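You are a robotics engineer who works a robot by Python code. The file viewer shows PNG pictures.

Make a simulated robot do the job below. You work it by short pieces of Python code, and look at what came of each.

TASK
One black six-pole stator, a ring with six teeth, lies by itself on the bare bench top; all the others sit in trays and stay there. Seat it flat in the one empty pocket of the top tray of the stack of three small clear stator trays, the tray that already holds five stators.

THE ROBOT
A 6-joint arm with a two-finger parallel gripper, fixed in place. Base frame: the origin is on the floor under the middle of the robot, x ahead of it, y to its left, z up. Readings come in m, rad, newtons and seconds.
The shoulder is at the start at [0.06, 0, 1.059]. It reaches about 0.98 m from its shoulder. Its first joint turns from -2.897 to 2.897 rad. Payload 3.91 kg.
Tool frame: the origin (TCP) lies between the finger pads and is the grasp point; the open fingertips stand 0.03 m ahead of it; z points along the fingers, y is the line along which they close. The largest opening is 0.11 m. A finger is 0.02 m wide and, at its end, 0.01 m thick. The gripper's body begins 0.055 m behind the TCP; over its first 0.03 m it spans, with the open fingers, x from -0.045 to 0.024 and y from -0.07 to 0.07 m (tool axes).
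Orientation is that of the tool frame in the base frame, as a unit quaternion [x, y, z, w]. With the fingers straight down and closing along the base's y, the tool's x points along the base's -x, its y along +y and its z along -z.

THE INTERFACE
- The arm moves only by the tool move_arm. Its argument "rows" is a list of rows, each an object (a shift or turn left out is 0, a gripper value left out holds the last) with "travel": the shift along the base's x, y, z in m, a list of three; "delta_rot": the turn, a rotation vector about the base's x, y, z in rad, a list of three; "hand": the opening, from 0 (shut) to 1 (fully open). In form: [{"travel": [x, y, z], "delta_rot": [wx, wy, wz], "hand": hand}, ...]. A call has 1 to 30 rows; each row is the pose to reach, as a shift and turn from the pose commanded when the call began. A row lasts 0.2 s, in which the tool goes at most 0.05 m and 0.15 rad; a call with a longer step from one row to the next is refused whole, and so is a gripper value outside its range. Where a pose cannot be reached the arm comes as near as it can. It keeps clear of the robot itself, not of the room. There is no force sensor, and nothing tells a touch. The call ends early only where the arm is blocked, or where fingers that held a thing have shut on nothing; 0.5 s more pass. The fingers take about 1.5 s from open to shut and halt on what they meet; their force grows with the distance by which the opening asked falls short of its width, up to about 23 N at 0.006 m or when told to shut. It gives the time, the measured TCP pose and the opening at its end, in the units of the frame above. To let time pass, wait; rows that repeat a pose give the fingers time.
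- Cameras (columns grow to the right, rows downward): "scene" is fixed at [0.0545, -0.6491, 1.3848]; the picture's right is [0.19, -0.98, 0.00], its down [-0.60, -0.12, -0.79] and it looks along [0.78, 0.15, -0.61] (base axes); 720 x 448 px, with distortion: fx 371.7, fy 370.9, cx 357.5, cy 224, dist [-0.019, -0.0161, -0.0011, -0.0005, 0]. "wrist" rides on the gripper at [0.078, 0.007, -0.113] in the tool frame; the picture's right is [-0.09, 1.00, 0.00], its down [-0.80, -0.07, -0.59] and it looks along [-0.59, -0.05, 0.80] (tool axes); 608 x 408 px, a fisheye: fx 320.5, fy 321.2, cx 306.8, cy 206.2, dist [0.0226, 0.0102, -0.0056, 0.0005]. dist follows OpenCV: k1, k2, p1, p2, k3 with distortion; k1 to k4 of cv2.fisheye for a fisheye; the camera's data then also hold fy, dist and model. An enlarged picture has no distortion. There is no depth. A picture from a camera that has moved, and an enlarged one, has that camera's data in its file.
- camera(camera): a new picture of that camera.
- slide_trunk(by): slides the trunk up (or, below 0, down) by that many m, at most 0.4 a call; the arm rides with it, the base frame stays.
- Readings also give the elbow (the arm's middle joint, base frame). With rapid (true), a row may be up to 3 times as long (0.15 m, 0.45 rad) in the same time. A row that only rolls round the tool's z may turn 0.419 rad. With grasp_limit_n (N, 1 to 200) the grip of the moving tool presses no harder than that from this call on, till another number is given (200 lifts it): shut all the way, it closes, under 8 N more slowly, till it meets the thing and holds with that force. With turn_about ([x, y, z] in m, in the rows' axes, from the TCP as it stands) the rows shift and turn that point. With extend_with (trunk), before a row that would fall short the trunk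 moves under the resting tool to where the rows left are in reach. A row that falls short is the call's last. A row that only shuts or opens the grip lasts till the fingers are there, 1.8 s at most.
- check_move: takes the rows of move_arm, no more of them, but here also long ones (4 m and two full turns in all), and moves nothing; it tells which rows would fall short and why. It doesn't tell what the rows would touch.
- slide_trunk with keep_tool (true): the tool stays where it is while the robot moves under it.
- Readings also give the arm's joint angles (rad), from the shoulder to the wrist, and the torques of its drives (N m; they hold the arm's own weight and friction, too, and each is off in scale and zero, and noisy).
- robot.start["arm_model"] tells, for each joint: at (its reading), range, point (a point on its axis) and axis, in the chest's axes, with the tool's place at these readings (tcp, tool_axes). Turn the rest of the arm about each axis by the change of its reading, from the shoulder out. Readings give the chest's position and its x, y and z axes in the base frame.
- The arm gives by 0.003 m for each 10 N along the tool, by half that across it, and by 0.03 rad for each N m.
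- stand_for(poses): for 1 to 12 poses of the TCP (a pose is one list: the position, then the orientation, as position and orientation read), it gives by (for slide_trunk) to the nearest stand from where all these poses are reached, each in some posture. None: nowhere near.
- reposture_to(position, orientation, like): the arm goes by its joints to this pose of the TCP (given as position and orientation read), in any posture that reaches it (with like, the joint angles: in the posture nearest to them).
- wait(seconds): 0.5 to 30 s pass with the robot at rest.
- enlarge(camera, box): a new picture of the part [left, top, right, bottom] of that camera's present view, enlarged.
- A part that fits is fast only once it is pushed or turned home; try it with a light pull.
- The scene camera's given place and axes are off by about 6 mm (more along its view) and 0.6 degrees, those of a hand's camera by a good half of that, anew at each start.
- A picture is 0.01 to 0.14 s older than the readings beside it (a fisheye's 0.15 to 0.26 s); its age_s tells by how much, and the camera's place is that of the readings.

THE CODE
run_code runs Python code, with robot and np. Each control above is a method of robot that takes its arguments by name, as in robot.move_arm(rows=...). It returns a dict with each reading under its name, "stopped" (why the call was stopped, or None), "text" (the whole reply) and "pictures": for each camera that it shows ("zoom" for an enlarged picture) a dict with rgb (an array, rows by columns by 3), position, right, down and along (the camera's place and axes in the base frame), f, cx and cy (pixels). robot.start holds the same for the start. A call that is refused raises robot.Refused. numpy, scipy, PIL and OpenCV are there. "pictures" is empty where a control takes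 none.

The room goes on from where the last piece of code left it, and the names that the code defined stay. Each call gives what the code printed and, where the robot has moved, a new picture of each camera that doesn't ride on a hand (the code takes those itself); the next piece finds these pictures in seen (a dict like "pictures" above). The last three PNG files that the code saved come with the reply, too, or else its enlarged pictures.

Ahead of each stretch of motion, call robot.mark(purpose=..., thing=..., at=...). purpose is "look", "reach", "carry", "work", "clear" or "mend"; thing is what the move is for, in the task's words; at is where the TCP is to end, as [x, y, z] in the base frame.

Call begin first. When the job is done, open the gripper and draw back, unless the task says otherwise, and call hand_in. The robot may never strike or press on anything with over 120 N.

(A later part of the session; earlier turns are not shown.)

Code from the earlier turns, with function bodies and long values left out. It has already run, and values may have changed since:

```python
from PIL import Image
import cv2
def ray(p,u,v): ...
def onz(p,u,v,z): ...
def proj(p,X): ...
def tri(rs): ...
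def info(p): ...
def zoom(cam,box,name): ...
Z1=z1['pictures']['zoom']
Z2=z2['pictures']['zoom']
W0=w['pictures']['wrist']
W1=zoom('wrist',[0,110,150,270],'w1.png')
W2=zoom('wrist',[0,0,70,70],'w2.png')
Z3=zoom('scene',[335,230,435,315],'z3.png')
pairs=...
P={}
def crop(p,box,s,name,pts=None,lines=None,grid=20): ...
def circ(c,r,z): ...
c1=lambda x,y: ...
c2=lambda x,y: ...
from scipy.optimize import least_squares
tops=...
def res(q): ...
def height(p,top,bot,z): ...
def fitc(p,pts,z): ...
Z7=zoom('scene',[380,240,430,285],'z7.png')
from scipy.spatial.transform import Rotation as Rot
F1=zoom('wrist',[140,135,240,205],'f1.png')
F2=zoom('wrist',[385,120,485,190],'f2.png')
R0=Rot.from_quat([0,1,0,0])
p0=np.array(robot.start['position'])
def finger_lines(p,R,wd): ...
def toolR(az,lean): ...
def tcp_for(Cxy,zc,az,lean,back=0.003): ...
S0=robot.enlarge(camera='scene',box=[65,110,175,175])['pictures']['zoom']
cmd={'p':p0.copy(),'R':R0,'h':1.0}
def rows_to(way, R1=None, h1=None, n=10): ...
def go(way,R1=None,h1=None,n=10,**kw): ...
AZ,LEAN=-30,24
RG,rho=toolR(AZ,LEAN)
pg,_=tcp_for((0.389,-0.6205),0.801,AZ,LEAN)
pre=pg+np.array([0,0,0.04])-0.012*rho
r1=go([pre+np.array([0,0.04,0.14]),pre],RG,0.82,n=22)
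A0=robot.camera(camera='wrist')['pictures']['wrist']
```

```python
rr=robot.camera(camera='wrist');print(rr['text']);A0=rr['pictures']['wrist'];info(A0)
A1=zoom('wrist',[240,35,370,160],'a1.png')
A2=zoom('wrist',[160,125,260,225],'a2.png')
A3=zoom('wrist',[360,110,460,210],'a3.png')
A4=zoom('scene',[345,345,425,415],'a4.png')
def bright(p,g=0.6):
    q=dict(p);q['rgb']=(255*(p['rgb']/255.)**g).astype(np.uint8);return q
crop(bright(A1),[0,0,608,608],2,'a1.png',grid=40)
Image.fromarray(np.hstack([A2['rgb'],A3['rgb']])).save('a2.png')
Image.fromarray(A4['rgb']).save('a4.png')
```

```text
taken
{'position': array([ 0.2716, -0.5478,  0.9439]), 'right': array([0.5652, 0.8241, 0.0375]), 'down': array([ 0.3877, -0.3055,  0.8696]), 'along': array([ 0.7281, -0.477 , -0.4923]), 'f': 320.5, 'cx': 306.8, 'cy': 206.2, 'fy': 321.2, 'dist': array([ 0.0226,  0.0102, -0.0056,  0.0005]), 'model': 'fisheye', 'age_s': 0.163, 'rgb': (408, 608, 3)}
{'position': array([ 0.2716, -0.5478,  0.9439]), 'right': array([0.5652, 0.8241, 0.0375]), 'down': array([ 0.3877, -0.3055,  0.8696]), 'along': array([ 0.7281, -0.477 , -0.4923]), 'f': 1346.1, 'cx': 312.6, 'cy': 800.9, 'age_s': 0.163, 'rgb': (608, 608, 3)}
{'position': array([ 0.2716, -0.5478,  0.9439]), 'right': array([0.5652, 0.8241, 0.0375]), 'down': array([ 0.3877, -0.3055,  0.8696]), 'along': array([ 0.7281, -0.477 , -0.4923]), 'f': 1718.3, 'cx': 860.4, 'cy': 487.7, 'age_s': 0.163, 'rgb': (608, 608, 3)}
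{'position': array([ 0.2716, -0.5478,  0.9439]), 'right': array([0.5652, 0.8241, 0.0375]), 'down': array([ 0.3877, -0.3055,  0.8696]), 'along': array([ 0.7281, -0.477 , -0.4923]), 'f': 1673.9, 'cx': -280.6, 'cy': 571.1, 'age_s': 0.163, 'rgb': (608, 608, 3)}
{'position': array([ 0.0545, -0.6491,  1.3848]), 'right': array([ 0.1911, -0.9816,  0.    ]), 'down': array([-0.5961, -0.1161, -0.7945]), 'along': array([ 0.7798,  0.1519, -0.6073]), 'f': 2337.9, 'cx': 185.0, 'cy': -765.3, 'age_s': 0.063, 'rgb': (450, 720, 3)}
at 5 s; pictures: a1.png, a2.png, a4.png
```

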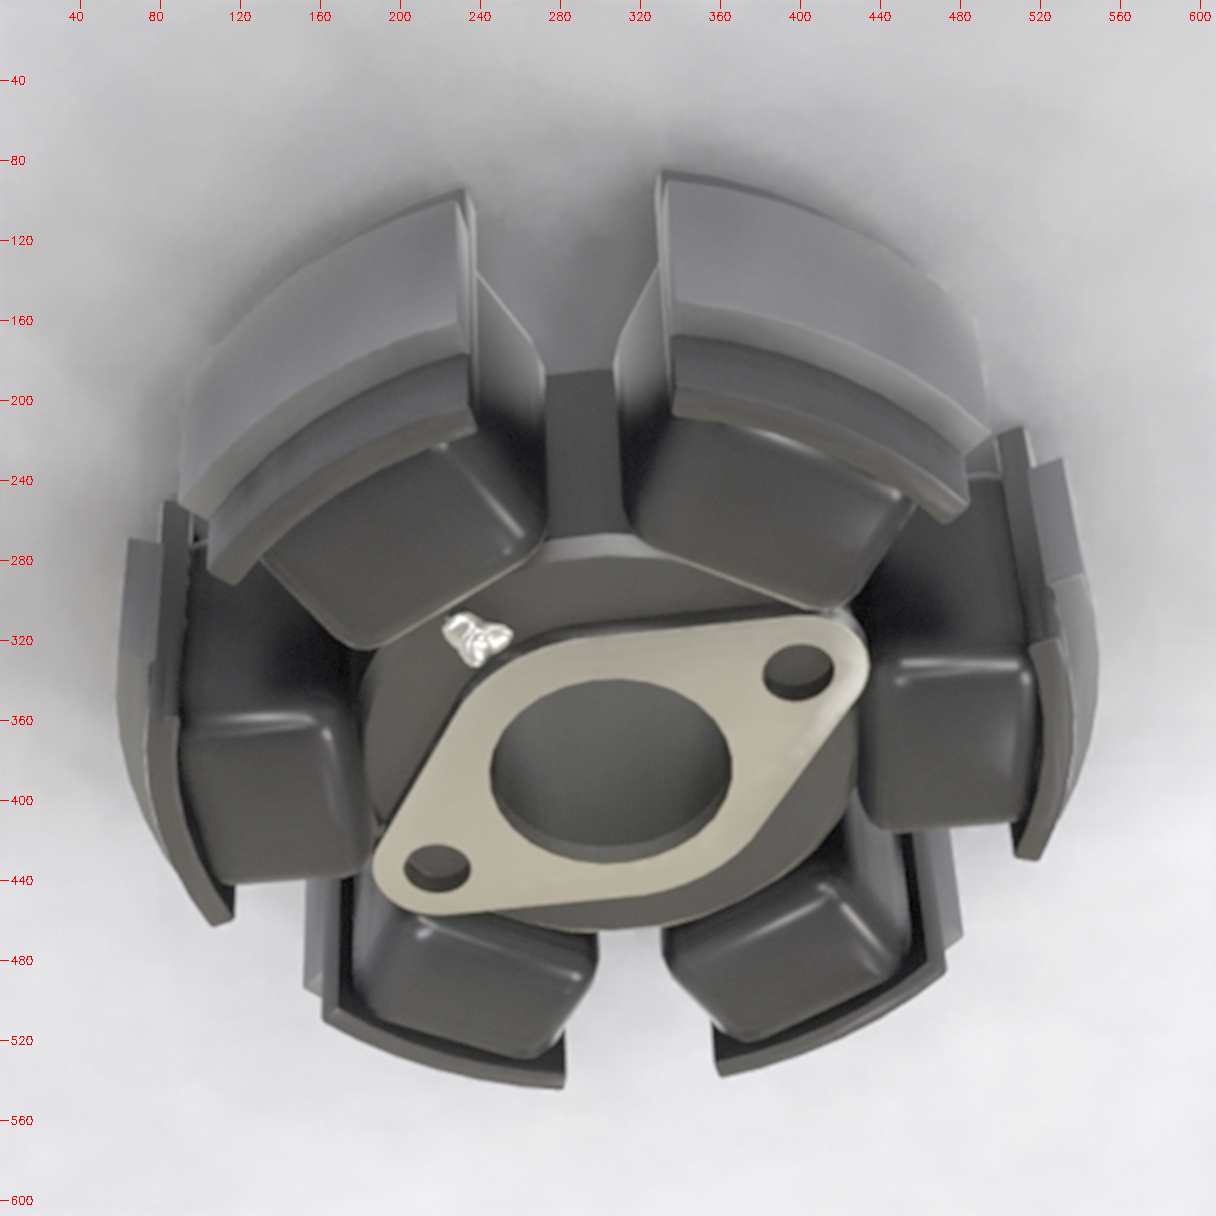

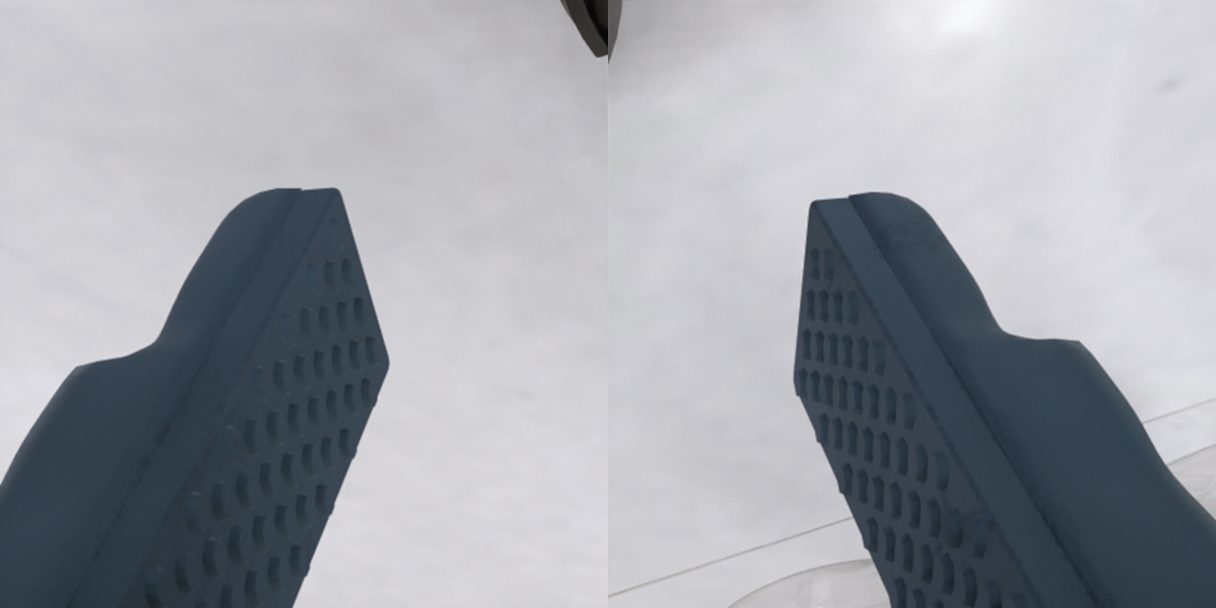

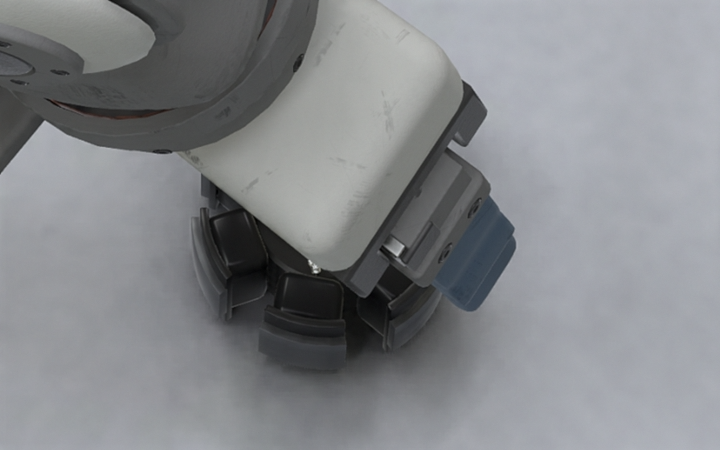

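```python
h2=lambda x,y:((x+.5)/2-.5,(y+.5)/2-.5)
pose0=(p0,R0);pose1=(np.array(r1['position']),Rot.from_quat(r1['orientation']))
# tool rotation from the camera axes (finer than the rounded quaternion)
M0=np.stack([W0['right'],W0['down'],W0['along']],1);Mt=R0.as_matrix().T@M0
def toolrot(p): return Rot.from_matrix(np.stack([p['right'],p['down'],p['along']],1)@Mt.T)
pose1=(pose1[0],toolrot(A0))
print(R0.inv().apply(W0['position']-p0),pose1[1].inv().apply(A0['position']-pose1[0]))
def fixw(p,q):
    R=toolrot(p);dR=R*Rot.from_rotvec(q[3:6])*R.inv();o=dict(p)
    o['position']=p['position']+R.apply(q[:3])
    for k in('right','down','along'):o[k]=dR.apply(p[k])
    return o
def fixs(p,q):
    dR=Rot.from_rotvec(q[3:6]);o=dict(p);o['position']=p['position']+q[:3]
    for k in('right','down','along'):o[k]=dR.apply(p[k])
    return o
ids=[(0,1),(0,-1),(1,-1),(1,1),(2,-1),(2,1),(3,-1),(3,1),(4,-1),(4,1),(5,-1),(5,1)]
a1obs=dict(zip(ids,[(946,971),(720,1077),(1040,860),(1058,638),(970,503),(675,389),(472,408),(208,569),(163,717),(214,926),(323,1020),(564,1089)]))
names=['nearL','midL','midR','farL','farR']
def corner(s,i,e):
    a=s[3]+i*np.pi/3+e*s[5];return np.array([s[0]+s[4]*np.cos(a),s[1]+s[4]*np.sin(a),s[2]])
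def hole(s,e):
    a=s[3]+np.pi/2;return np.array([s[0]+e*s[7]*np.cos(a),s[1]+e*s[7]*np.sin(a),s[2]-s[6]])
def BA(q,split=False):
    qw,qs,s,fo=q[:6],q[6:12],q[12:20],q[20:23];H=q[23:38].reshape(5,3);out={}
    a1,z2,w2,w1,z1_=fixw(A1,qw),fixs(Z2,qs),fixw(W2,qw),fixw(W1,qw),fixs(Z1,qs)
    Cn=np.array([corner(s,*k) for k in ids]);Hh=np.array([hole(s,e) for e in(1,-1)])
    out['a1']=(proj(a1,np.r_[Cn,Hh])-np.array([h2(*a1obs[k]) for k in ids]+[h2(798,672),h2(438,868)])).ravel()/1.0
    out['z2']=(proj(z2,np.r_[Cn,Hh])-np.array([c1(*t) for t in tops]+[c1(272,351),c1(596,412)])).ravel()/0.8
    out['w2']=(proj(w2,Hh)-np.array([(125,258),(48,266)])).ravel()/2
    out['w1']=(proj(w1,H)-np.array([pairs[k][1][1:] for k in names])).ravel()/1.2
    out['z1']=(proj(z1_,H)-np.array([pairs[k][0][1:] for k in names])).ravel()/0.8
    def tip(pose,sx,sy,wd): return pose[0]+pose[1].apply([sx*(0.01+fo[0]),sy*(wd/2+fo[1]),0.03+fo[2]])
    f=[]
    for pic,pose,sy,wd,uv in[(F1,pose0,-1,.11,[(360.5,228),(416,398)]),(F2,pose0,1,.11,[(159,227),(136,402)]),(A2,pose1,-1,.0917,[(339.5,187),(390,364)]),(A3,pose1,1,.0917,[(203,200.5),(185,383)])]:
        f+=list((proj(fixw(pic,qw),[tip(pose,1,sy,wd),tip(pose,-1,sy,wd)])-np.array(uv)).ravel()/2)
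    out['f']=np.array(f)
    out['sf']=(proj(fixs(S0,qs),[tip(pose0,1,1,.11),tip(pose0,-1,1,.11),tip(pose0,1,-1,.11)])-np.array([(195,324),(245,293),(550,361)])).ravel()/2
    out['pri']=np.r_[qw[:3]/.003,qw[3:]/.006,qs[:3]/.006,qs[3:]/.01,fo/np.array([.0005,.0008,.0005])]
    return out if split else np.concatenate(list(out.values()))
q0=np.r_[np.zeros(12),0.389,-0.6205,0.805,0,0.0323,np.radians(18.6),0.0016,0.0154,0,0,0,np.ravel([P[k] for k in names])]
sol=least_squares(BA,q0,x_scale=0.001);q=sol.x;sd=np.sqrt(np.diag(np.linalg.inv(sol.jac.T@sol.jac)))
np.set_printoptions(suppress=True,linewidth=160)
for a,b in[(0,6),(6,12),(12,20),(20,23),(23,38)]:print(q[a:b].round(4),'\n  +-',sd[a:b].round(4))
for k,v in BA(q,True).items():print(k,v.round(1))
```

```text
[ 0.0802  0.0049 -0.1138] [ 0.07881045  0.00470786 -0.11380281]
[-0.0013  0.002  -0.0009 -0.0033 -0.002  -0.0054] 
  +- [0.0004 0.0003 0.0008 0.0012 0.0022 0.0012]
[-0.0011 -0.0012  0.0025 -0.0013  0.0026  0.0055] 
  +- [0.0017 0.0018 0.0027 0.0027 0.0037 0.0017]
[ 0.3911 -0.6205  0.8004  0.0008  0.0326  0.325   0.0016  0.0156] 
  +- [0.0008 0.0005 0.0008 0.0017 0.0001 0.0012 0.0001 0.0001]
[-0.0003  0.0009 -0.    ] 
  +- [0.0001 0.0002 0.0005]
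[ 0.609  -0.5471  0.8682  0.6891 -0.5465  0.8684  0.6899 -0.6289  0.8676  0.7694 -0.5471  0.8678  0.7682 -0.6286  0.868 ] 
  +- [0.001  0.0006 0.0009 0.0011 0.0006 0.001  0.0012 0.0007 0.001  0.0013 0.0007 0.0012 0.0014 0.0008 0.0012]
a1 [ 0.4  0.   0.8 -0.2 -0.9  0.3 -0.5 -0.6 -0.9  1.7  1.9 -0.3 -1.4 -0.5  2.3  1.3 -4.9 -2.1  0.7  0.5  1.   0.   0.4 -0.1  0.8 -0.   0.7 -0.1]
z2 [-0.6  0.3 -0.6  0.8 -0.   0.1 -0.3  0.2  0.8 -0.5  0.4 -0.9 -0.3 -0.1 -0.2  1.3 -0.7 -0.3  0.4 -0.8  0.9  0.   0.  -0.1  0.2  0.1  0.2 -0.1]
w2 [-0.4 -0.2  0.4  0.3]
w1 [-0.   0.1 -0.1  0.3  0.1 -0.3  0.1 -0.5 -0.1  0.6]
z1 [-0.   0.1 -0.1  0.2  0.1 -0.2  0.1 -0.3 -0.1  0.4]
f [ 0.8  3.5  0.9  3.  -1.1  3.8 -1.1  2.9 -1.1 -3.3 -0.5 -2.8  1.  -3.4  1.1 -3. ]
sf [-0.1 -0.1  0.5 -0.1 -0.6  0.2]
pri [-0.4  0.7 -0.3 -0.5 -0.3 -0.9 -0.2 -0.2  0.4 -0.1  0.3  0.5 -0.5  1.1 -0.1]
at 5 s; pictures: none, as the robot has not moved
```

```python
ct=R0.inv().apply(W0['position']-p0)
def toolpose(p):
    R=toolrot(p);return p['position']-R.apply(ct),R
pose1=toolpose(A0);print(pose1[0],pose1[1].as_quat(),(pose1[1]*RG.inv()).as_rotvec())
a1obs[(4,-1)]=(154,714)
sol=least_squares(BA,q0,x_scale=0.001);q=sol.x;sd=np.sqrt(np.diag(np.linalg.inv(sol.jac.T@sol.jac)))
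for a,b in[(0,6),(6,12),(12,20),(20,23),(23,38)]:print(q[a:b].round(4),'\n  +-',sd[a:b].round(4))
for k,v in BA(q,True).items():print(k,v.round(1))
```

```text
[ 0.37290343 -0.61159834  0.87266884] [ 0.25215762  0.94498538 -0.05345367  0.20139979] [ 0.00000039 -0.0010876   0.00219031]
[-0.0019  0.0022 -0.0009 -0.0019 -0.0026 -0.0046] 
  +- [0.0004 0.0003 0.0008 0.0012 0.0022 0.0012]
[-0.0017 -0.0003  0.0028 -0.0031  0.0012  0.0049] 
  +- [0.0017 0.0018 0.0027 0.0027 0.0037 0.0017]
[ 0.3914 -0.6209  0.8008 -0.0002  0.0326  0.3253  0.0016  0.0156] 
  +- [0.0008 0.0005 0.0008 0.0017 0.0001 0.0012 0.0001 0.0001]
[-0.0002  0.0009 -0.    ] 
  +- [0.0001 0.0002 0.0005]
[ 0.6094 -0.5475  0.8688  0.6896 -0.5469  0.8691  0.6903 -0.6293  0.8685  0.7699 -0.5476  0.8687  0.7687 -0.6291  0.8689] 
  +- [0.001  0.0006 0.0009 0.0011 0.0006 0.001  0.0012 0.0007 0.001  0.0013 0.0007 0.0012 0.0014 0.0008 0.0012]
a1 [ 0.5  0.1  0.6 -0.1 -0.8  0.4 -0.3 -0.8 -0.9  1.5  1.4 -0.7 -2.  -0.9  1.5  1.  -1.2 -0.8  0.   0.4  0.4  0.   0.2 -0.   0.6 -0.   0.4 -0.1]
z2 [-0.6  0.2 -0.4  0.9 -0.  -0.  -0.4  0.   0.7 -0.8  0.3 -1.  -0.5 -0.2 -0.2  1.4 -0.7 -0.1  0.5 -0.6  1.   0.2  0.1 -0.   0.3 -0.   0.2 -0.1]
w2 [-0.5 -0.4  0.4  0.1]
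w1 [-0.   0.1 -0.1  0.2  0.1 -0.3  0.1 -0.4 -0.1  0.7]
z1 [-0.   0.  -0.1  0.2  0.1 -0.2  0.1 -0.3 -0.1  0.4]
f [ 0.3  0.1  0.6  0.  -0.2  0.3 -0.3 -0.1 -0.7 -0.  -0.1  0.   0.  -0.1  0.3 -0.1]
sf [-0.2 -0.2  0.4 -0.1 -0.5  0.4]
pri [-0.6  0.7 -0.3 -0.3 -0.4 -0.8 -0.3 -0.1  0.5 -0.3  0.1  0.5 -0.5  1.2 -0. ]
at 5 s; pictures: none, as the robot has not moved
```

```python
pg,_=tcp_for(q[12:14],q[14]-0.0044,AZ,LEAN,back=0.0025)
robot.mark(purpose='reach',thing='loose black six-pole stator',at=[float(v) for v in pg])
r2=go([pg],n=7)
B0=robot.camera(camera='wrist')['pictures']['wrist'];print(toolpose(B0)[0])
Image.fromarray(B0['rgb']).save('b0.png')
```

```text
clock: 6.5
position: [0.3858, -0.6185, 0.8277]
orientation: [0.251, 0.945, -0.054, 0.202]
grip_width: 0.0917
joint angles: [1.157, 0.956, 0.0, 1.428, 0.56, 0.475, -1.103]
joint torques: [1.15, -27.55, 2.7, -7.39, 0.18, -0.71, 0.19]
elbow: [0.2001, -0.318, 1.2613]
joints allow a turn about the tool's z of: [4.014, -1.92]
trunk travel left (down, up): [-0.484, 0.126]
chest position: [0.0013, 0.0003, 1.0585]
chest axes: [[1.0, -0.0003, -0.0001], [0.0003, 1.0, 0.0002], [0.0001, -0.0002, 1.0]]
cmd [ 0.3866 -0.6181  0.8279] [ 0.2532  0.9448 -0.0538  0.2008] stopped None
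[ 0.38677355 -0.61947259  0.82774054]
at 7 s; pictures: scene, b0.png
```

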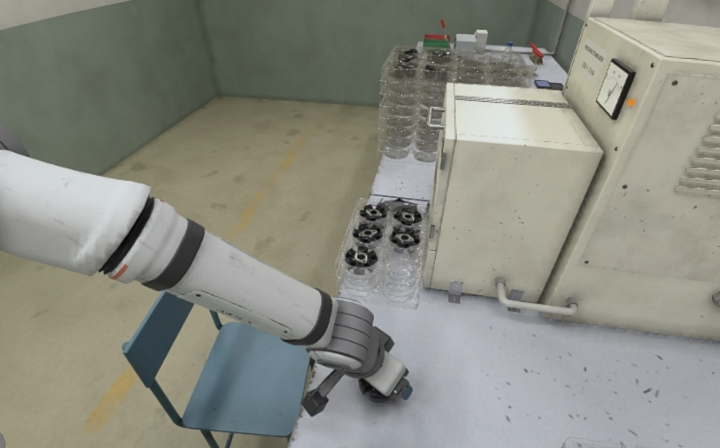

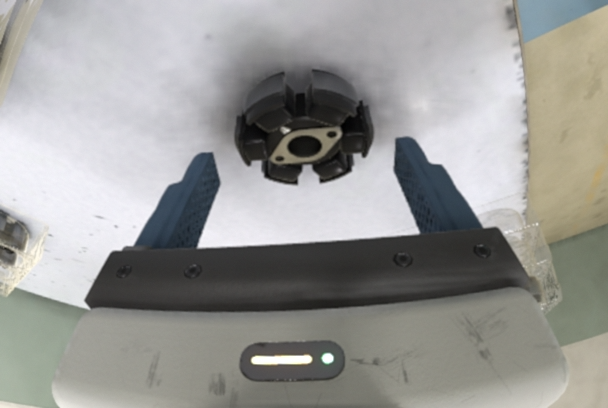

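```python
B1=zoom('wrist',[228,52,382,206],'b1.png')
def stator_lines(s):
    L=[]
    for i in range(6):
        L.append((np.array([corner(s,i,e) for e in np.linspace(-1,1,8)]),(255,0,0)))
    return L
crop(bright(B1),[0,0,608,608],2,'b1.png',grid=40)
print((proj(fixw(B1,q[:6]),[corner(q[12:20],*k) for k in ids]+[hole(q[12:20],e) for e in (1,-1)])*2+.5).round(0))
```

```text
{'position': array([ 0.2856, -0.5555,  0.899 ]), 'right': array([0.5658, 0.8238, 0.0355]), 'down': array([ 0.3887, -0.3044,  0.8696]), 'along': array([ 0.7272, -0.4782, -0.4924]), 'f': 1151.3, 'cx': 311.0, 'cy': 608.1, 'age_s': 0.166, 'rgb': (608, 608, 3)}
[[ 961.  982.]
 [ 726. 1073.]
 [1060.  885.]
 [1090.  683.]
 [1001.  562.]
 [ 688.  451.]
 [ 458.  470.]
 [ 184.  627.]
 [ 126.  758.]
 [ 201.  948.]
 [ 318. 1027.]
 [ 566. 1084.]
 [ 814.  713.]
 [ 435.  891.]]
at 7 s; pictures: b1.png
```

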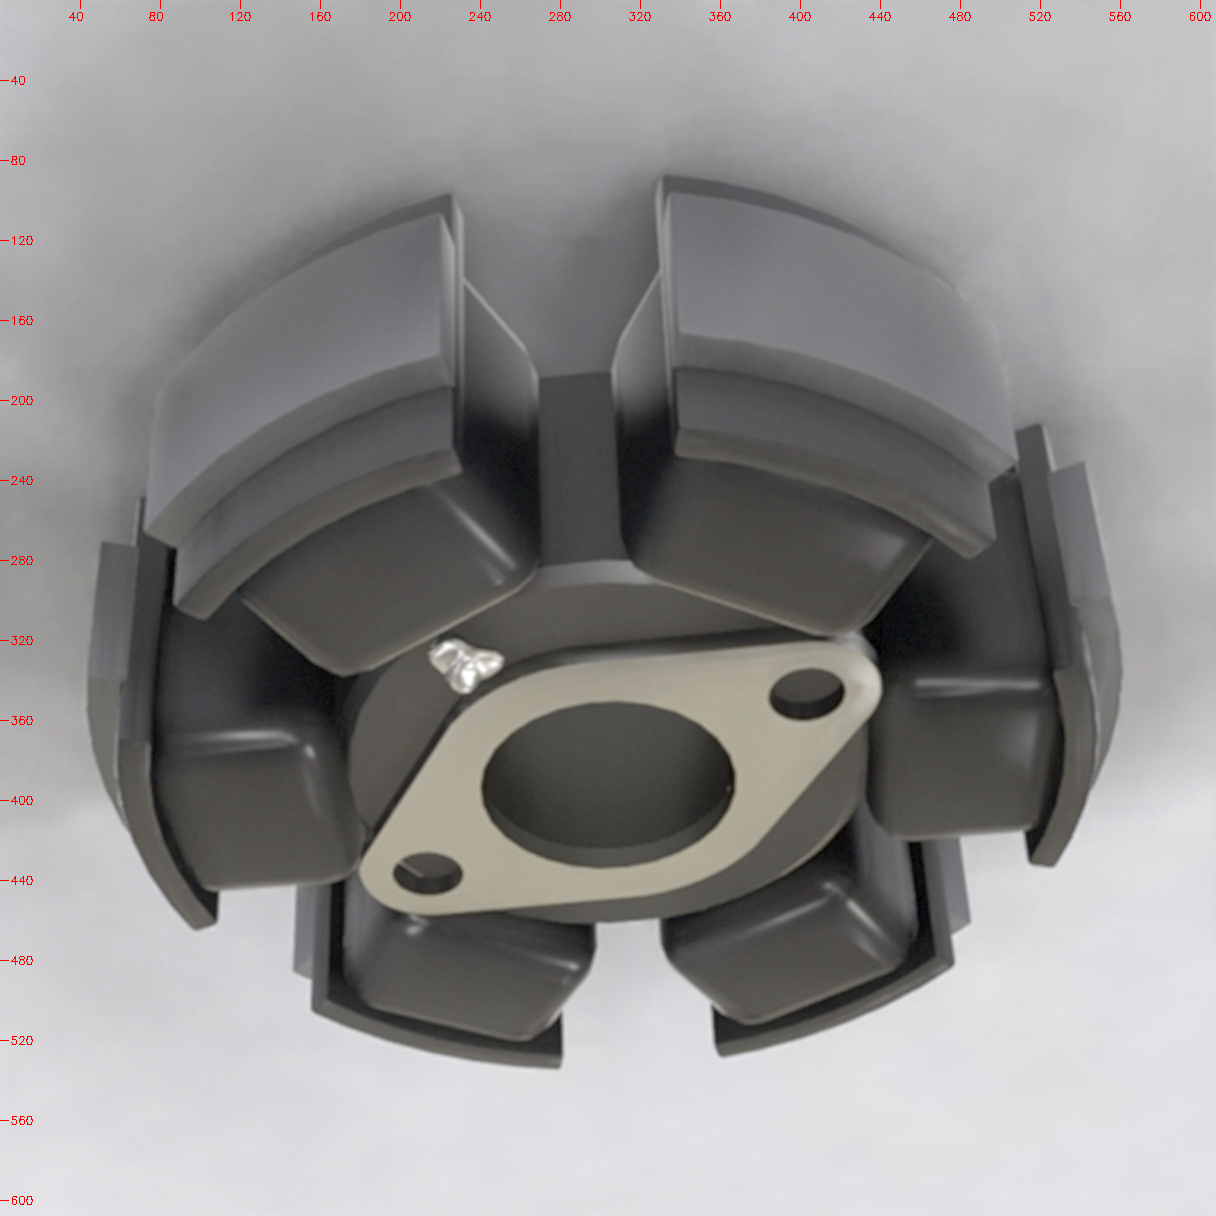

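```python
b1=[(955,965),(720,1057),(1053,866),(1082,668),(996,540),(679,431),(454,449),(174,606),(120,740),(196,930),(312,1010),(561,1068),(807,694),(427,874)]
s0=q[12:20].copy();s0[:4]=0
MODEL=np.array([corner(s0,*k) for k in ids]+[hole(s0,e) for e in (1,-1)])
def fit_stator(pic,uv,x0,flat=True,idx=None,model=None):
    model=MODEL if model is None else model
    if idx is not None: model=model[idx]
    def f(x):
        R=Rot.from_rotvec([0,0,x[3]]) if flat else Rot.from_rotvec([x[4],x[5],0])*Rot.from_rotvec([0,0,x[3]])
        return (proj(pic,x[:3]+R.apply(model))-np.array(uv)).ravel()
    r=least_squares(f,list(x0)+([] if flat else [0,0]),x_scale=0.001);return r.x,np.sqrt(np.mean(r.fun**2))
lat=np.cross([0,0,1],rho)
for flat in(True,False):
    x,e=fit_stator(fixw(B1,q[:6]),[h2(*t) for t in b1],q[12:16],flat)
    tp,tR=toolpose(B1);cn=tp+tR.apply([0.01,0,0.03]);d=x[:3]-cn
    print(x.round(4),e,'from pad corner: along',(d@rho).round(4),'lateral',(d@lat).round(4),'top above',d[2].round(4))
```

```text
[ 0.3908 -0.621   0.7997 -0.0012] 0.762626034089111 from pad corner: along 0.0011 lateral 0.0008 top above 0.0034
[ 0.3907 -0.6209  0.7998 -0.0015  0.001   0.0033] 0.7181967654168497 from pad corner: along 0.001 lateral 0.0008 top above 0.0035
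at 7 s; pictures: none, as the robot has not moved
```

```python
d=-0.0013*rho+0.0008*lat+np.array([0,0,-0.0011])
robot.mark(purpose='reach',thing='loose black six-pole stator',at=[float(v) for v in cmd['p']+d])
dl=[float(v) for v in d]
r3=robot.move_arm(rows=[{'travel':dl,'hand':0.76},{'travel':dl,'hand':0.70},{'travel':dl,'hand':0.0}],grasp_limit_n=16)
cmd['p']=cmd['p']+d;cmd['h']=0.0
print(r3['text'])
C1=zoom('wrist',[195,40,425,230],'c1.png')
crop(bright(C1),[0,0,608,608],2,'c1.png',grid=40)
```

```text
clock: 7.7
position: [0.3855, -0.6172, 0.8268]
orientation: [0.252, 0.945, -0.054, 0.202]
grip_width: 0.0696
joint angles: [1.155, 0.958, 0.0, 1.433, 0.565, 0.469, -1.108]
joint torques: [1.84, -28.13, 2.36, -7.71, 0.18, -0.73, 0.28]
elbow: [0.2008, -0.3172, 1.2572]
joints allow a turn about the tool's z of: [4.014, -1.92]
trunk travel left (down, up): [-0.484, 0.126]
chest position: [0.0012, 0.0005, 1.0586]
chest axes: [[1.0, -0.0003, 0.0], [0.0003, 1.0, -0.0001], [0.0, 0.0001, 1.0]]
{'position': array([ 0.2854, -0.5541,  0.8974]), 'right': array([0.5644, 0.8248, 0.0347]), 'down': array([ 0.3892, -0.303 ,  0.8699]), 'along': array([ 0.728 , -0.4775, -0.4918]), 'f': 742.0, 'cx': 294.5, 'cy': 495.0, 'age_s': 0.161, 'rgb': (608, 608, 3)}
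at 8 s; pictures: scene, c1.png
```

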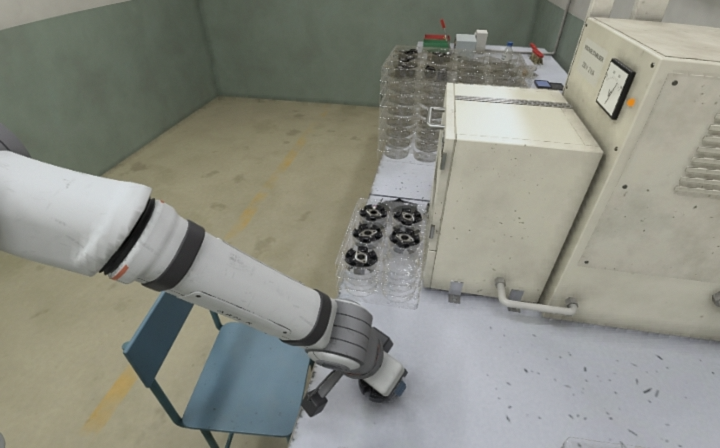

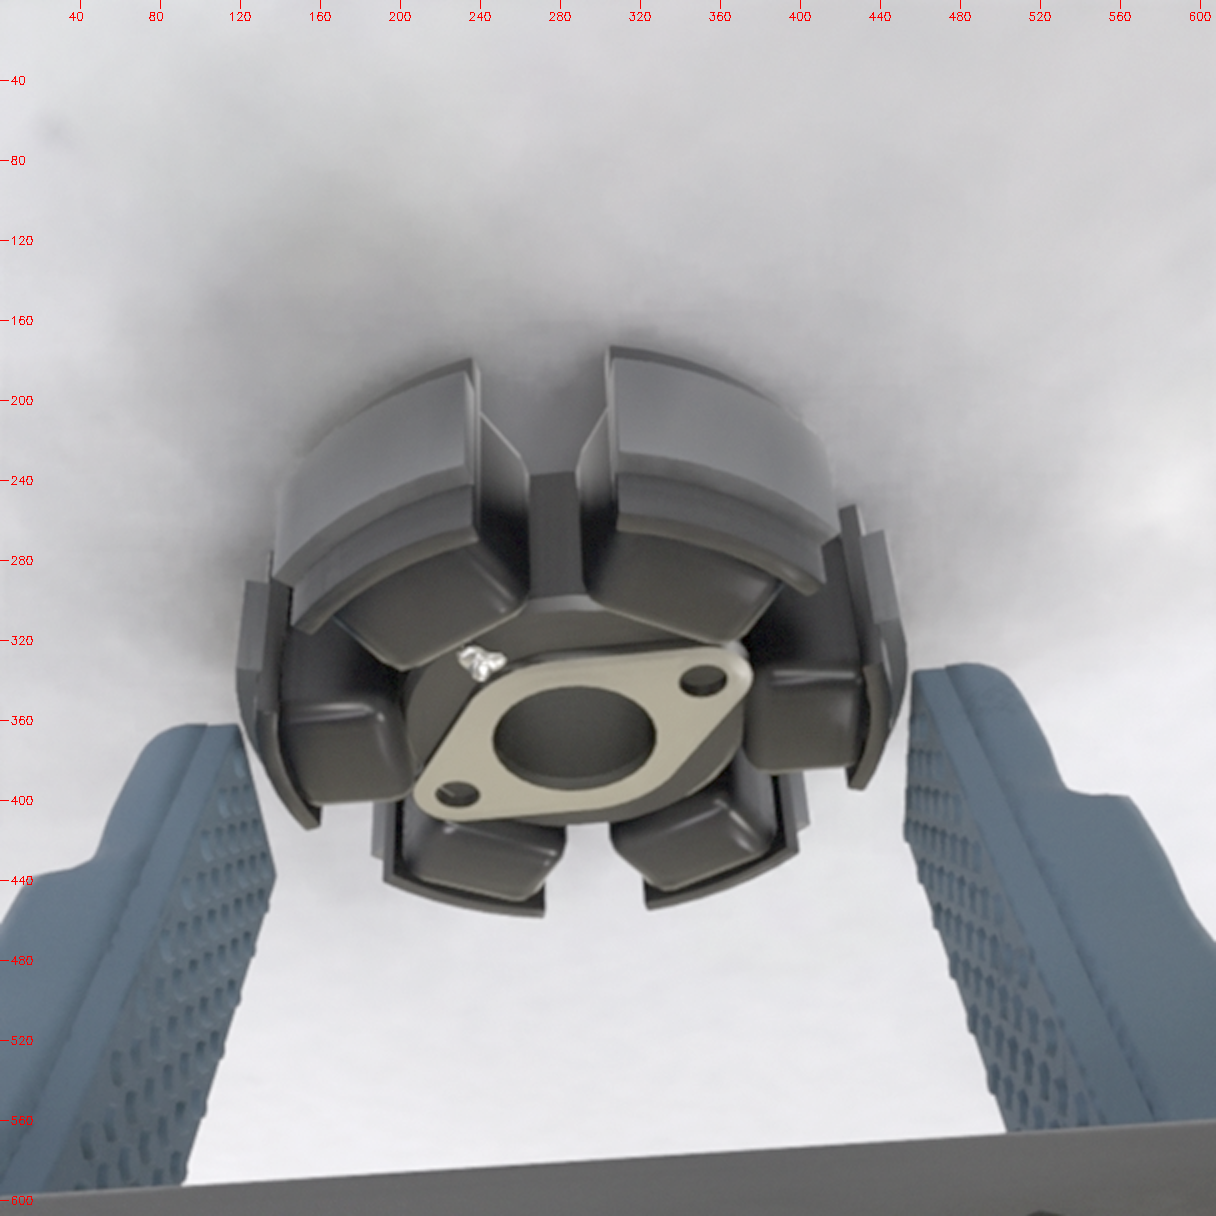

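```python
cc=[(799,851),(648,910),(865,789),(880,666),(826,582),(619,515),(471,526),(292,625),(259,712),(310,829),(384,880),(544,917),(703,681),(457,795)]
for flat in(True,False):
    x,e=fit_stator(fixw(C1,q[:6]),[h2(*t) for t in cc],q[12:16],flat)
    tp,tR=toolpose(C1);cn=tp+tR.apply([0.01,0,0.03]);d=x[:3]-cn
    print(x.round(4),e,'from pad corner: along',(d@rho).round(4),'lateral',(d@lat).round(4),'top above',d[2].round(4))
x,e=fit_stator(fixw(C1,q[:6]),[h2(*t) for t in cc],q[12:16],True)
print(proj(fixw(C1,q[:6]),[tp+tR.apply([0.0098,s*(0.0348+0.0009),0.03]) for s in(1,-1)])*2+.5)
# steel edge from picture B1
xb,e=fit_stator(fixw(B1,q[:6]),[h2(*t) for t in b1],q[12:16],True)
for nm,st in[('steel top',[(680,335),(1017,466),(1108,596),(970,921),(440,356),(144,529),(89,677),(294,971)]),('steel bot',[(674,193),(1084,462),(440,213),(102,541)]),('bottom',[(664,175),(450,194),(1043,424),(139,497)])]:
    r=least_squares(lambda v:[np.hypot(*(onz(fixw(B1,q[:6]),*h2(*t),v[0])-xb[:3])[:2])-v[1] for t in st],[0.79,0.034]);print(nm,xb[2]-r.x[0],r.x[1])
```

```text
[ 0.391  -0.6205  0.8009  0.0021] 0.8199565102680691 from pad corner: along 0.0019 lateral 0.0 top above 0.0062
[ 0.3908 -0.6204  0.801   0.0023  0.003   0.0039] 0.7827900695153591 from pad corner: along 0.0017 lateral 0.0 top above 0.0063
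[[911.54908566 669.90902702]
 [240.00755294 722.56062128]]
steel top 0.0049251927271670715 0.0349169345618901
steel bot 0.01693584569582418 0.03500459812405244
bottom 0.02149106742686091 0.03283118179206894
at 8 s; pictures: none, as the robot has not moved
```

```python
d=np.array([0,0,0.0017])-0.0004*rho
robot.mark(purpose='reach',thing='loose black six-pole stator',at=[float(v) for v in cmd['p']+d])
r4=robot.move_arm(rows=[{'hand':0.0,'travel':[float(v) for v in d*0.1]},{'travel':[float(v) for v in d],'hand':0.0}],grasp_limit_n=1)
cmd['p']=cmd['p']+d
print(r4['text'])
r5=robot.move_arm(rows=[{'hand':0.0}],grasp_limit_n=18)
print(r5['text'])
D1=zoom('wrist',[195,40,425,230],'d1.png')
crop(bright(D1),[0,0,608,608],2,'d1.png',grid=40)
```

```text
clock: 9.4
position: [0.386, -0.6165, 0.8282]
orientation: [0.253, 0.944, -0.054, 0.202]
grip_width: 0.0698
joint angles: [1.157, 0.951, 0.0, 1.438, 0.56, 0.469, -1.1]
joint torques: [1.41, -29.85, 2.26, -8.43, 0.08, -0.56, 0.28]
elbow: [0.1999, -0.3176, 1.2603]
joints allow a turn about the tool's z of: [4.014, -1.92]
trunk travel left (down, up): [-0.484, 0.126]
chest position: [0.0013, 0.0004, 1.0585]
chest axes: [[1.0, -0.0002, -0.0001], [0.0002, 1.0, 0.0001], [0.0001, -0.0001, 1.0]]
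clock: 9.8
position: [0.3863, -0.6167, 0.8283]
orientation: [0.254, 0.944, -0.054, 0.202]
grip_width: 0.0696
joint angles: [1.155, 0.951, 0.0, 1.436, 0.559, 0.469, -1.096]
joint torques: [0.91, -29.12, 2.52, -8.23, 0.22, -0.54, 0.31]
elbow: [0.1999, -0.3176, 1.2603]
joints allow a turn about the tool's z of: [4.014, -1.92]
trunk travel left (down, up): [-0.484, 0.126]
chest position: [0.0014, 0.0003, 1.0585]
chest axes: [[1.0, -0.0002, -0.0002], [0.0002, 1.0, 0.0002], [0.0002, -0.0002, 1.0]]
{'position': array([ 0.2865, -0.5536,  0.8989]), 'right': array([0.5683, 0.822 , 0.0353]), 'down': array([ 0.3882, -0.3056,  0.8695]), 'along': array([ 0.7255, -0.4804, -0.4928]), 'f': 742.0, 'cx': 294.5, 'cy': 495.0, 'age_s': 0.186, 'rgb': (608, 608, 3)}
at 10 s; pictures: scene, d1.png
```

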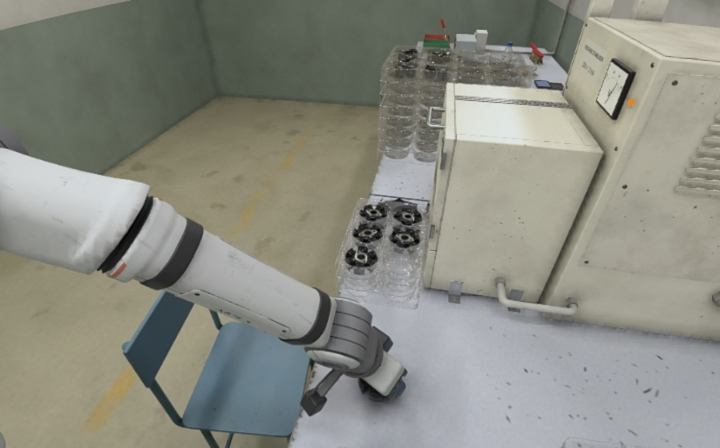

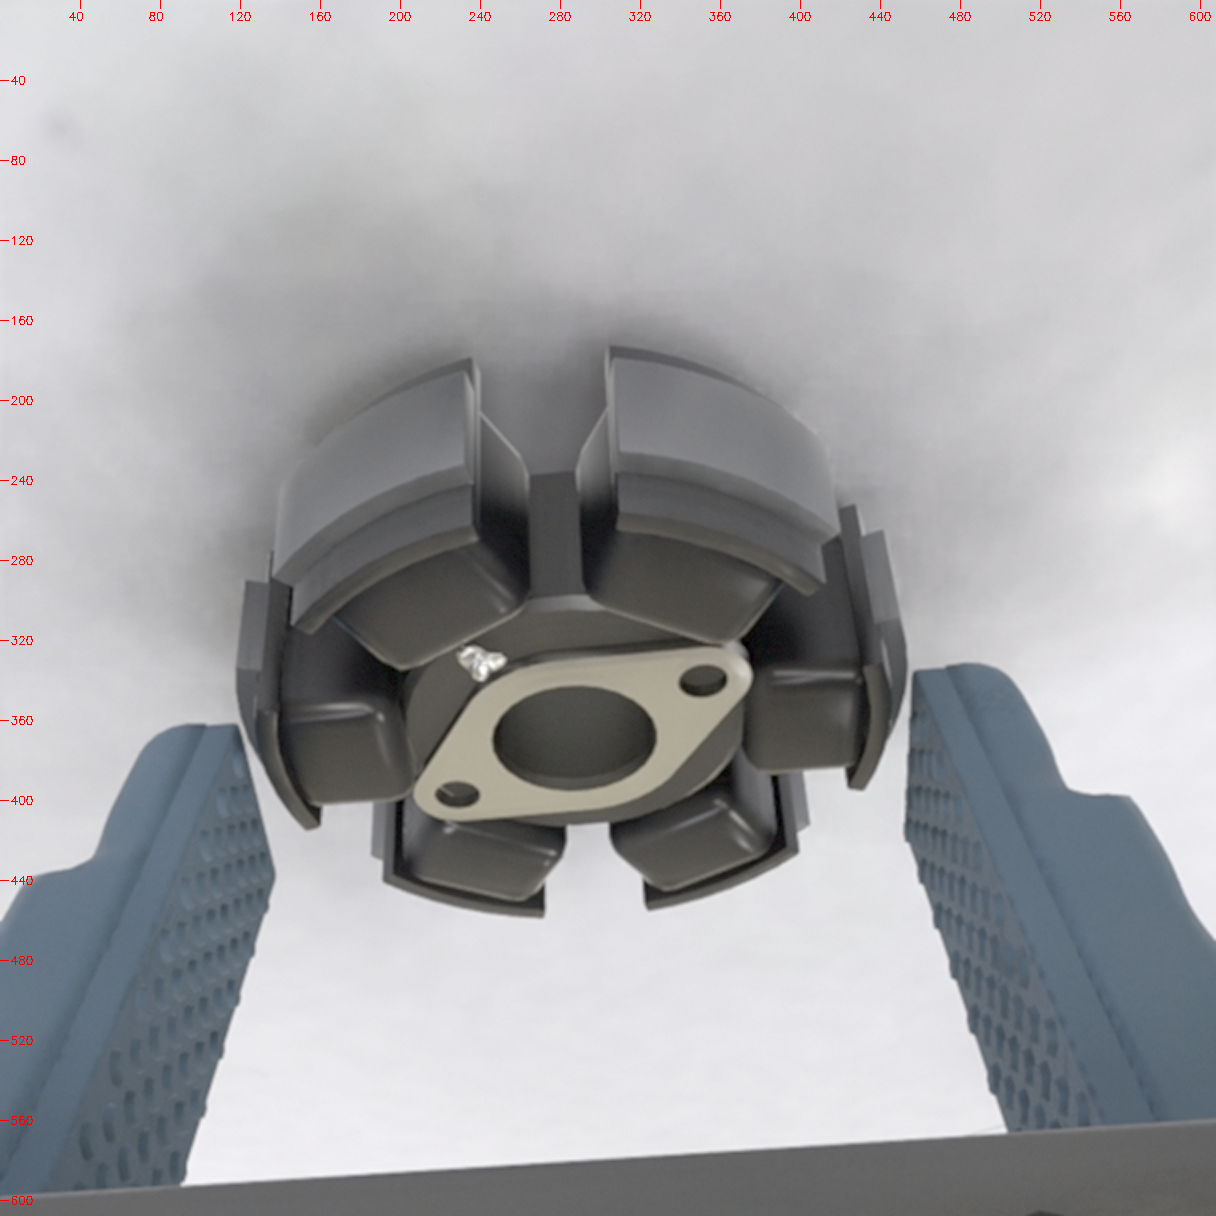

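```python
def shift(a,b,box):
    A=cv2.cvtColor(a['rgb'],cv2.COLOR_RGB2GRAY).astype(np.float32)[box[1]:box[3],box[0]:box[2]]
    B=cv2.cvtColor(b['rgb'],cv2.COLOR_RGB2GRAY).astype(np.float32)[box[1]:box[3],box[0]:box[2]]
    return cv2.findTransformECC(A,B,np.eye(2,3,dtype=np.float32),cv2.MOTION_TRANSLATION)[1][:,2]
print('slip px',shift(C1,D1,[200,315,385,420]))
def BA2(v,split=False):
    q_=v[:38];out=BA(q_,True);qw,s=q_[:6],q_[12:20]
    pts=np.array([corner(s,*k) for k in ids]+[hole(s,e) for e in(1,-1)])
    a=fixw(A1,qw);a['position']=a['position']+v[38:41]
    out['a1']=(proj(a,pts)-np.array([h2(*a1obs[k]) for k in ids]+[h2(798,672),h2(438,868)])).ravel()
    c=fixw(C1,qw);c['position']=c['position']+v[41:44]
    out['c1']=(proj(c,pts)-np.array([h2(*t) for t in cc])).ravel()
    out['p2']=np.r_[v[38:41]/0.001,v[41:44]/0.0005]
    return out if split else np.concatenate(list(out.values()))
sol=least_squares(BA2,np.r_[q,np.zeros(6)],x_scale=0.001);q2=sol.x
for a,b in[(0,6),(6,12),(12,20),(20,23),(23,38),(38,44)]:print(q2[a:b].round(4))
qw,qs=q2[:6],q2[6:12];H=q2[23:38].reshape(5,3)
zb=q2[14]-0.0218;print('bench',zb)
z3=fixs(Z3,qs)
e1,e2=onz(z3,*c2(75,682),zb),onz(z3,*c2(870,805),zb);print(e1,e2)
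for t in [(60,333),(65,455),(68,573),(930,448)]:
    o,d=ray(z3,*c2(*t));print(o+d*(e1[0]-o[0])/d[0])
PK=np.array([H[0,0],(H[2,1]+H[4,1])/2]);print(PK)
zd=zb+0.096
z7=fixs(Z7,qs)
im=dict(z7);im['rgb']=np.clip((z7['rgb'].astype(float)-95)*3,0,255).astype(np.uint8)
crop(im,[100,0,600,450],2,'e1.png',grid=40)
crop(im,[100,0,600,450],2,'e2.png',grid=40,lines=[(circ(PK,0.038,zd),(255,0,0)),(circ(H[2],0.038,zd),(255,0,0)),(circ(PK,0.036,H[2,2]-0.0202),(0,255,0))])
```

```text
slip px [-0.06211219 -0.02238716]
[-0.002   0.0023 -0.0004 -0.0015 -0.0037 -0.0039]
[-0.002   0.0004  0.003  -0.0038  0.0011  0.0042]
[ 0.3916 -0.6208  0.8004 -0.0004  0.0327  0.325   0.0016  0.0157]
[-0.0003  0.0008  0.    ]
[ 0.6095 -0.5474  0.8688  0.6896 -0.5469  0.8691  0.6904 -0.6294  0.8685  0.7699 -0.5477  0.8687  0.7687 -0.6292  0.869 ]
[-0.0003  0.0004 -0.      0.0001 -0.     -0.0001]
bench 0.778590013284613
[ 0.56731613 -0.50817098  0.77859001] [ 0.56764468 -0.66859943  0.77859001]
[ 0.56731613 -0.50796404  0.87604443]
[ 0.56731613 -0.50798427  0.84366852]
[ 0.56731613 -0.50762949  0.81057501]
[ 0.56731613 -0.66981197  0.878286  ]
[ 0.60950179 -0.62931286]
at 10 s; pictures: e1.png, e2.png
```

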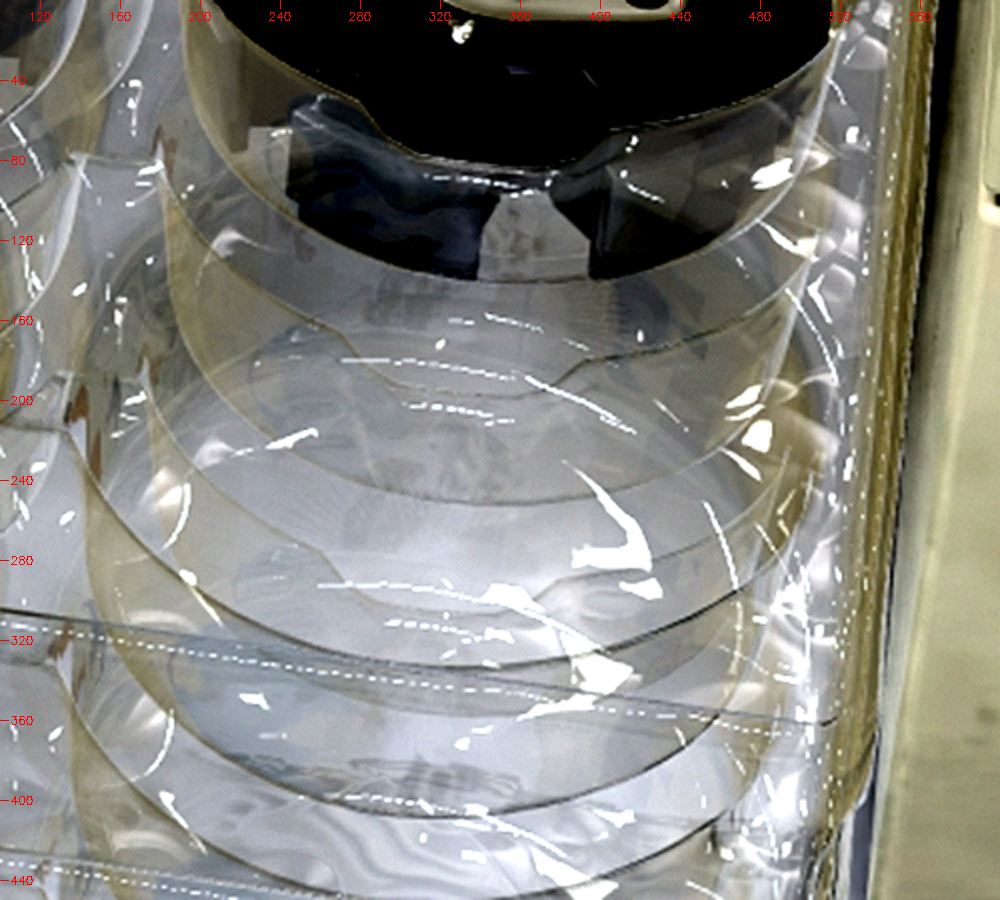

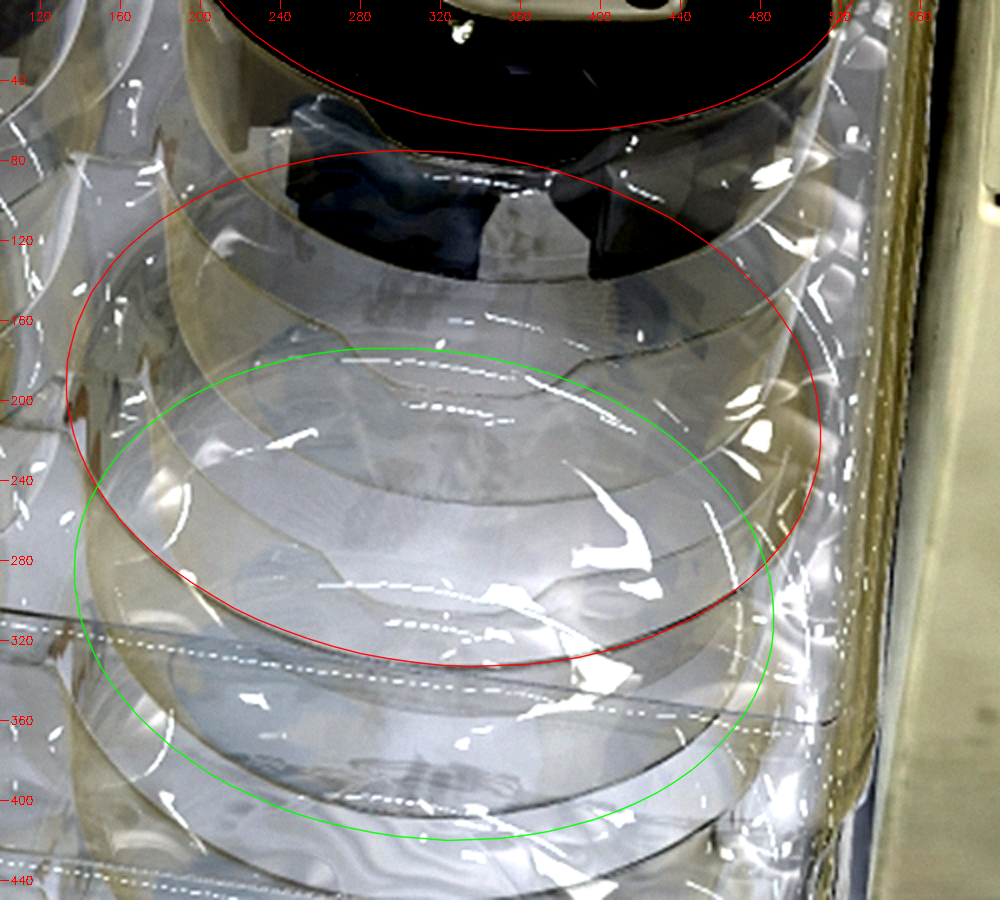

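```python
PK=np.array([0.6097,-0.6287])
pp,_=tcp_for(PK,0.8765,AZ,LEAN,back=0.0019)
ph,_=tcp_for(PK,0.903,AZ,LEAN,back=0.0019)
way=[cmd['p']+np.array([0,0,0.15]),ph+np.array([-0.03,0,0.05]),ph]
rows=rows_to(way,n=18)
print(robot.check_move(rows=rows)['text'])
for r in rows[7:]:
    c=cmd['p']+r['travel']+RG.apply([0.01,0,0.03])+0.0019*rho;print(round(c[0]+0.035,3),round(c[2]-0.0156,3),end=' | ')
robot.mark(purpose='carry',thing='black six-pole stator to the empty pocket of the top tray',at=[float(v) for v in pp])
r6=go(way,n=18)
import time;time.sleep(0.4)
E0=robot.camera(camera='wrist')['pictures']['wrist'];print(toolpose(E0)[0])
Image.fromarray(E0['rgb']).save('e0.png')
```

```text
every row is in reach
0.479 0.889 | 0.502 0.902 | 0.527 0.91 | 0.553 0.915 | 0.577 0.915 | 0.598 0.913 | 0.616 0.908 | 0.63 0.901 | 0.639 0.895 | 0.643 0.889 | 0.645 0.887 | clock: 13.7
position: [0.6047, -0.626, 0.9345]
orientation: [0.254, 0.944, -0.054, 0.202]
grip_width: 0.0696
joint angles: [0.89, 1.175, 0.0, 0.649, 0.182, 0.932, -0.447]
joint torques: [1.29, -34.62, 2.76, -9.84, 0.17, -1.01, 0.26]
elbow: [0.3009, -0.2971, 1.1785]
joints allow a turn about the tool's z of: [3.316, -2.443]
trunk travel left (down, up): [-0.484, 0.126]
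chest position: [0.0016, 0.0003, 1.0585]
chest axes: [[1.0, -0.0002, -0.0004], [0.0002, 1.0, 0.0002], [0.0004, -0.0002, 1.0]]
cmd [ 0.6054 -0.6262  0.9345] [ 0.2532  0.9448 -0.0538  0.2008] stopped None
[ 0.60611227 -0.62677007  0.93330685]
at 14 s; pictures: scene, e0.png
```

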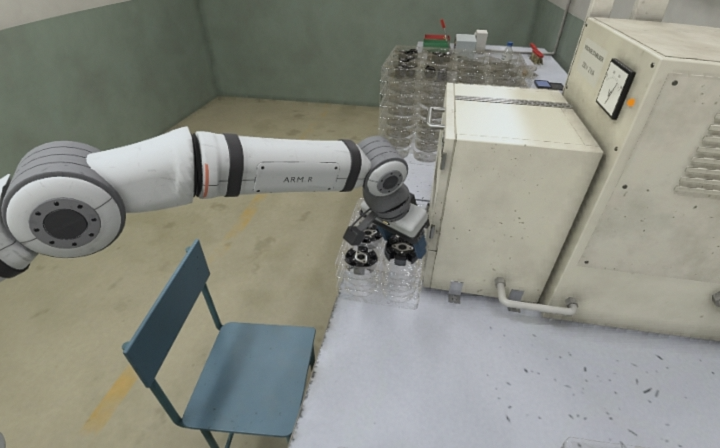

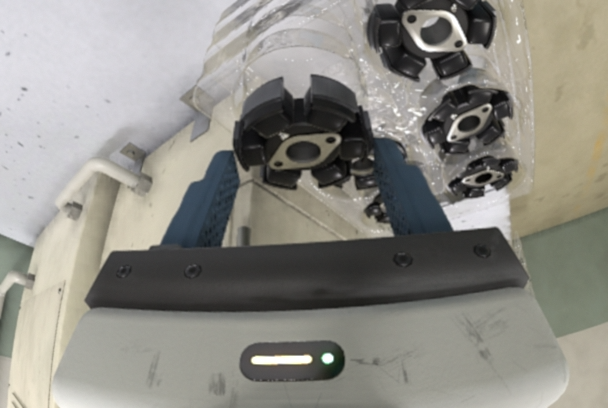

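```python
E1=zoom('wrist',[195,40,425,230],'e1.png');print('slip',shift(C1,E1,[200,315,385,420]))
E2=zoom('wrist',[345,0,545,205],'e2.png')
E3=zoom('wrist',[200,0,400,170],'e3.png')
E4=zoom('scene',[335,215,445,295],'e4.png')
crop(bright(E2),[0,0,608,608],2,'e2.png',grid=40)
crop(fixw(E3,qw),[0,0,608,608],1.5,'e3.png',grid=40,lines=[(circ(PK,0.038,zd),(255,0,0))])
crop(E4,[0,0,720,450],2,'e4.png',grid=40)
```

```text
{'position': array([ 0.5053, -0.5626,  1.0049]), 'right': array([0.568 , 0.8223, 0.0346]), 'down': array([ 0.3903, -0.3062,  0.8683]), 'along': array([ 0.7246, -0.4796, -0.4948]), 'f': 742.0, 'cx': 294.5, 'cy': 495.0, 'age_s': 0.17, 'rgb': (608, 608, 3)}
slip [-0.14061789 -0.02073433]
{'position': array([ 0.5053, -0.5626,  1.0049]), 'right': array([0.568 , 0.8223, 0.0346]), 'down': array([ 0.3903, -0.3062,  0.8683]), 'along': array([ 0.7246, -0.4796, -0.4948]), 'f': 635.9, 'cx': -76.3, 'cy': 600.4, 'age_s': 0.17, 'rgb': (608, 608, 3)}
{'position': array([ 0.5053, -0.5626,  1.0049]), 'right': array([0.568 , 0.8223, 0.0346]), 'down': array([ 0.3903, -0.3062,  0.8683]), 'along': array([ 0.7246, -0.4796, -0.4948]), 'f': 817.8, 'cx': 326.1, 'cy': 664.2, 'age_s': 0.17, 'rgb': (608, 608, 3)}
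{'position': array([ 0.0545, -0.6491,  1.3848]), 'right': array([ 0.1911, -0.9816,  0.    ]), 'down': array([-0.5961, -0.1161, -0.7945]), 'along': array([ 0.7798,  0.1519, -0.6073]), 'f': 2081.8, 'cx': 177.1, 'cy': 50.2, 'age_s': 0.071, 'rgb': (450, 720, 3)}
at 14 s; pictures: e2.png, e3.png, e4.png
```

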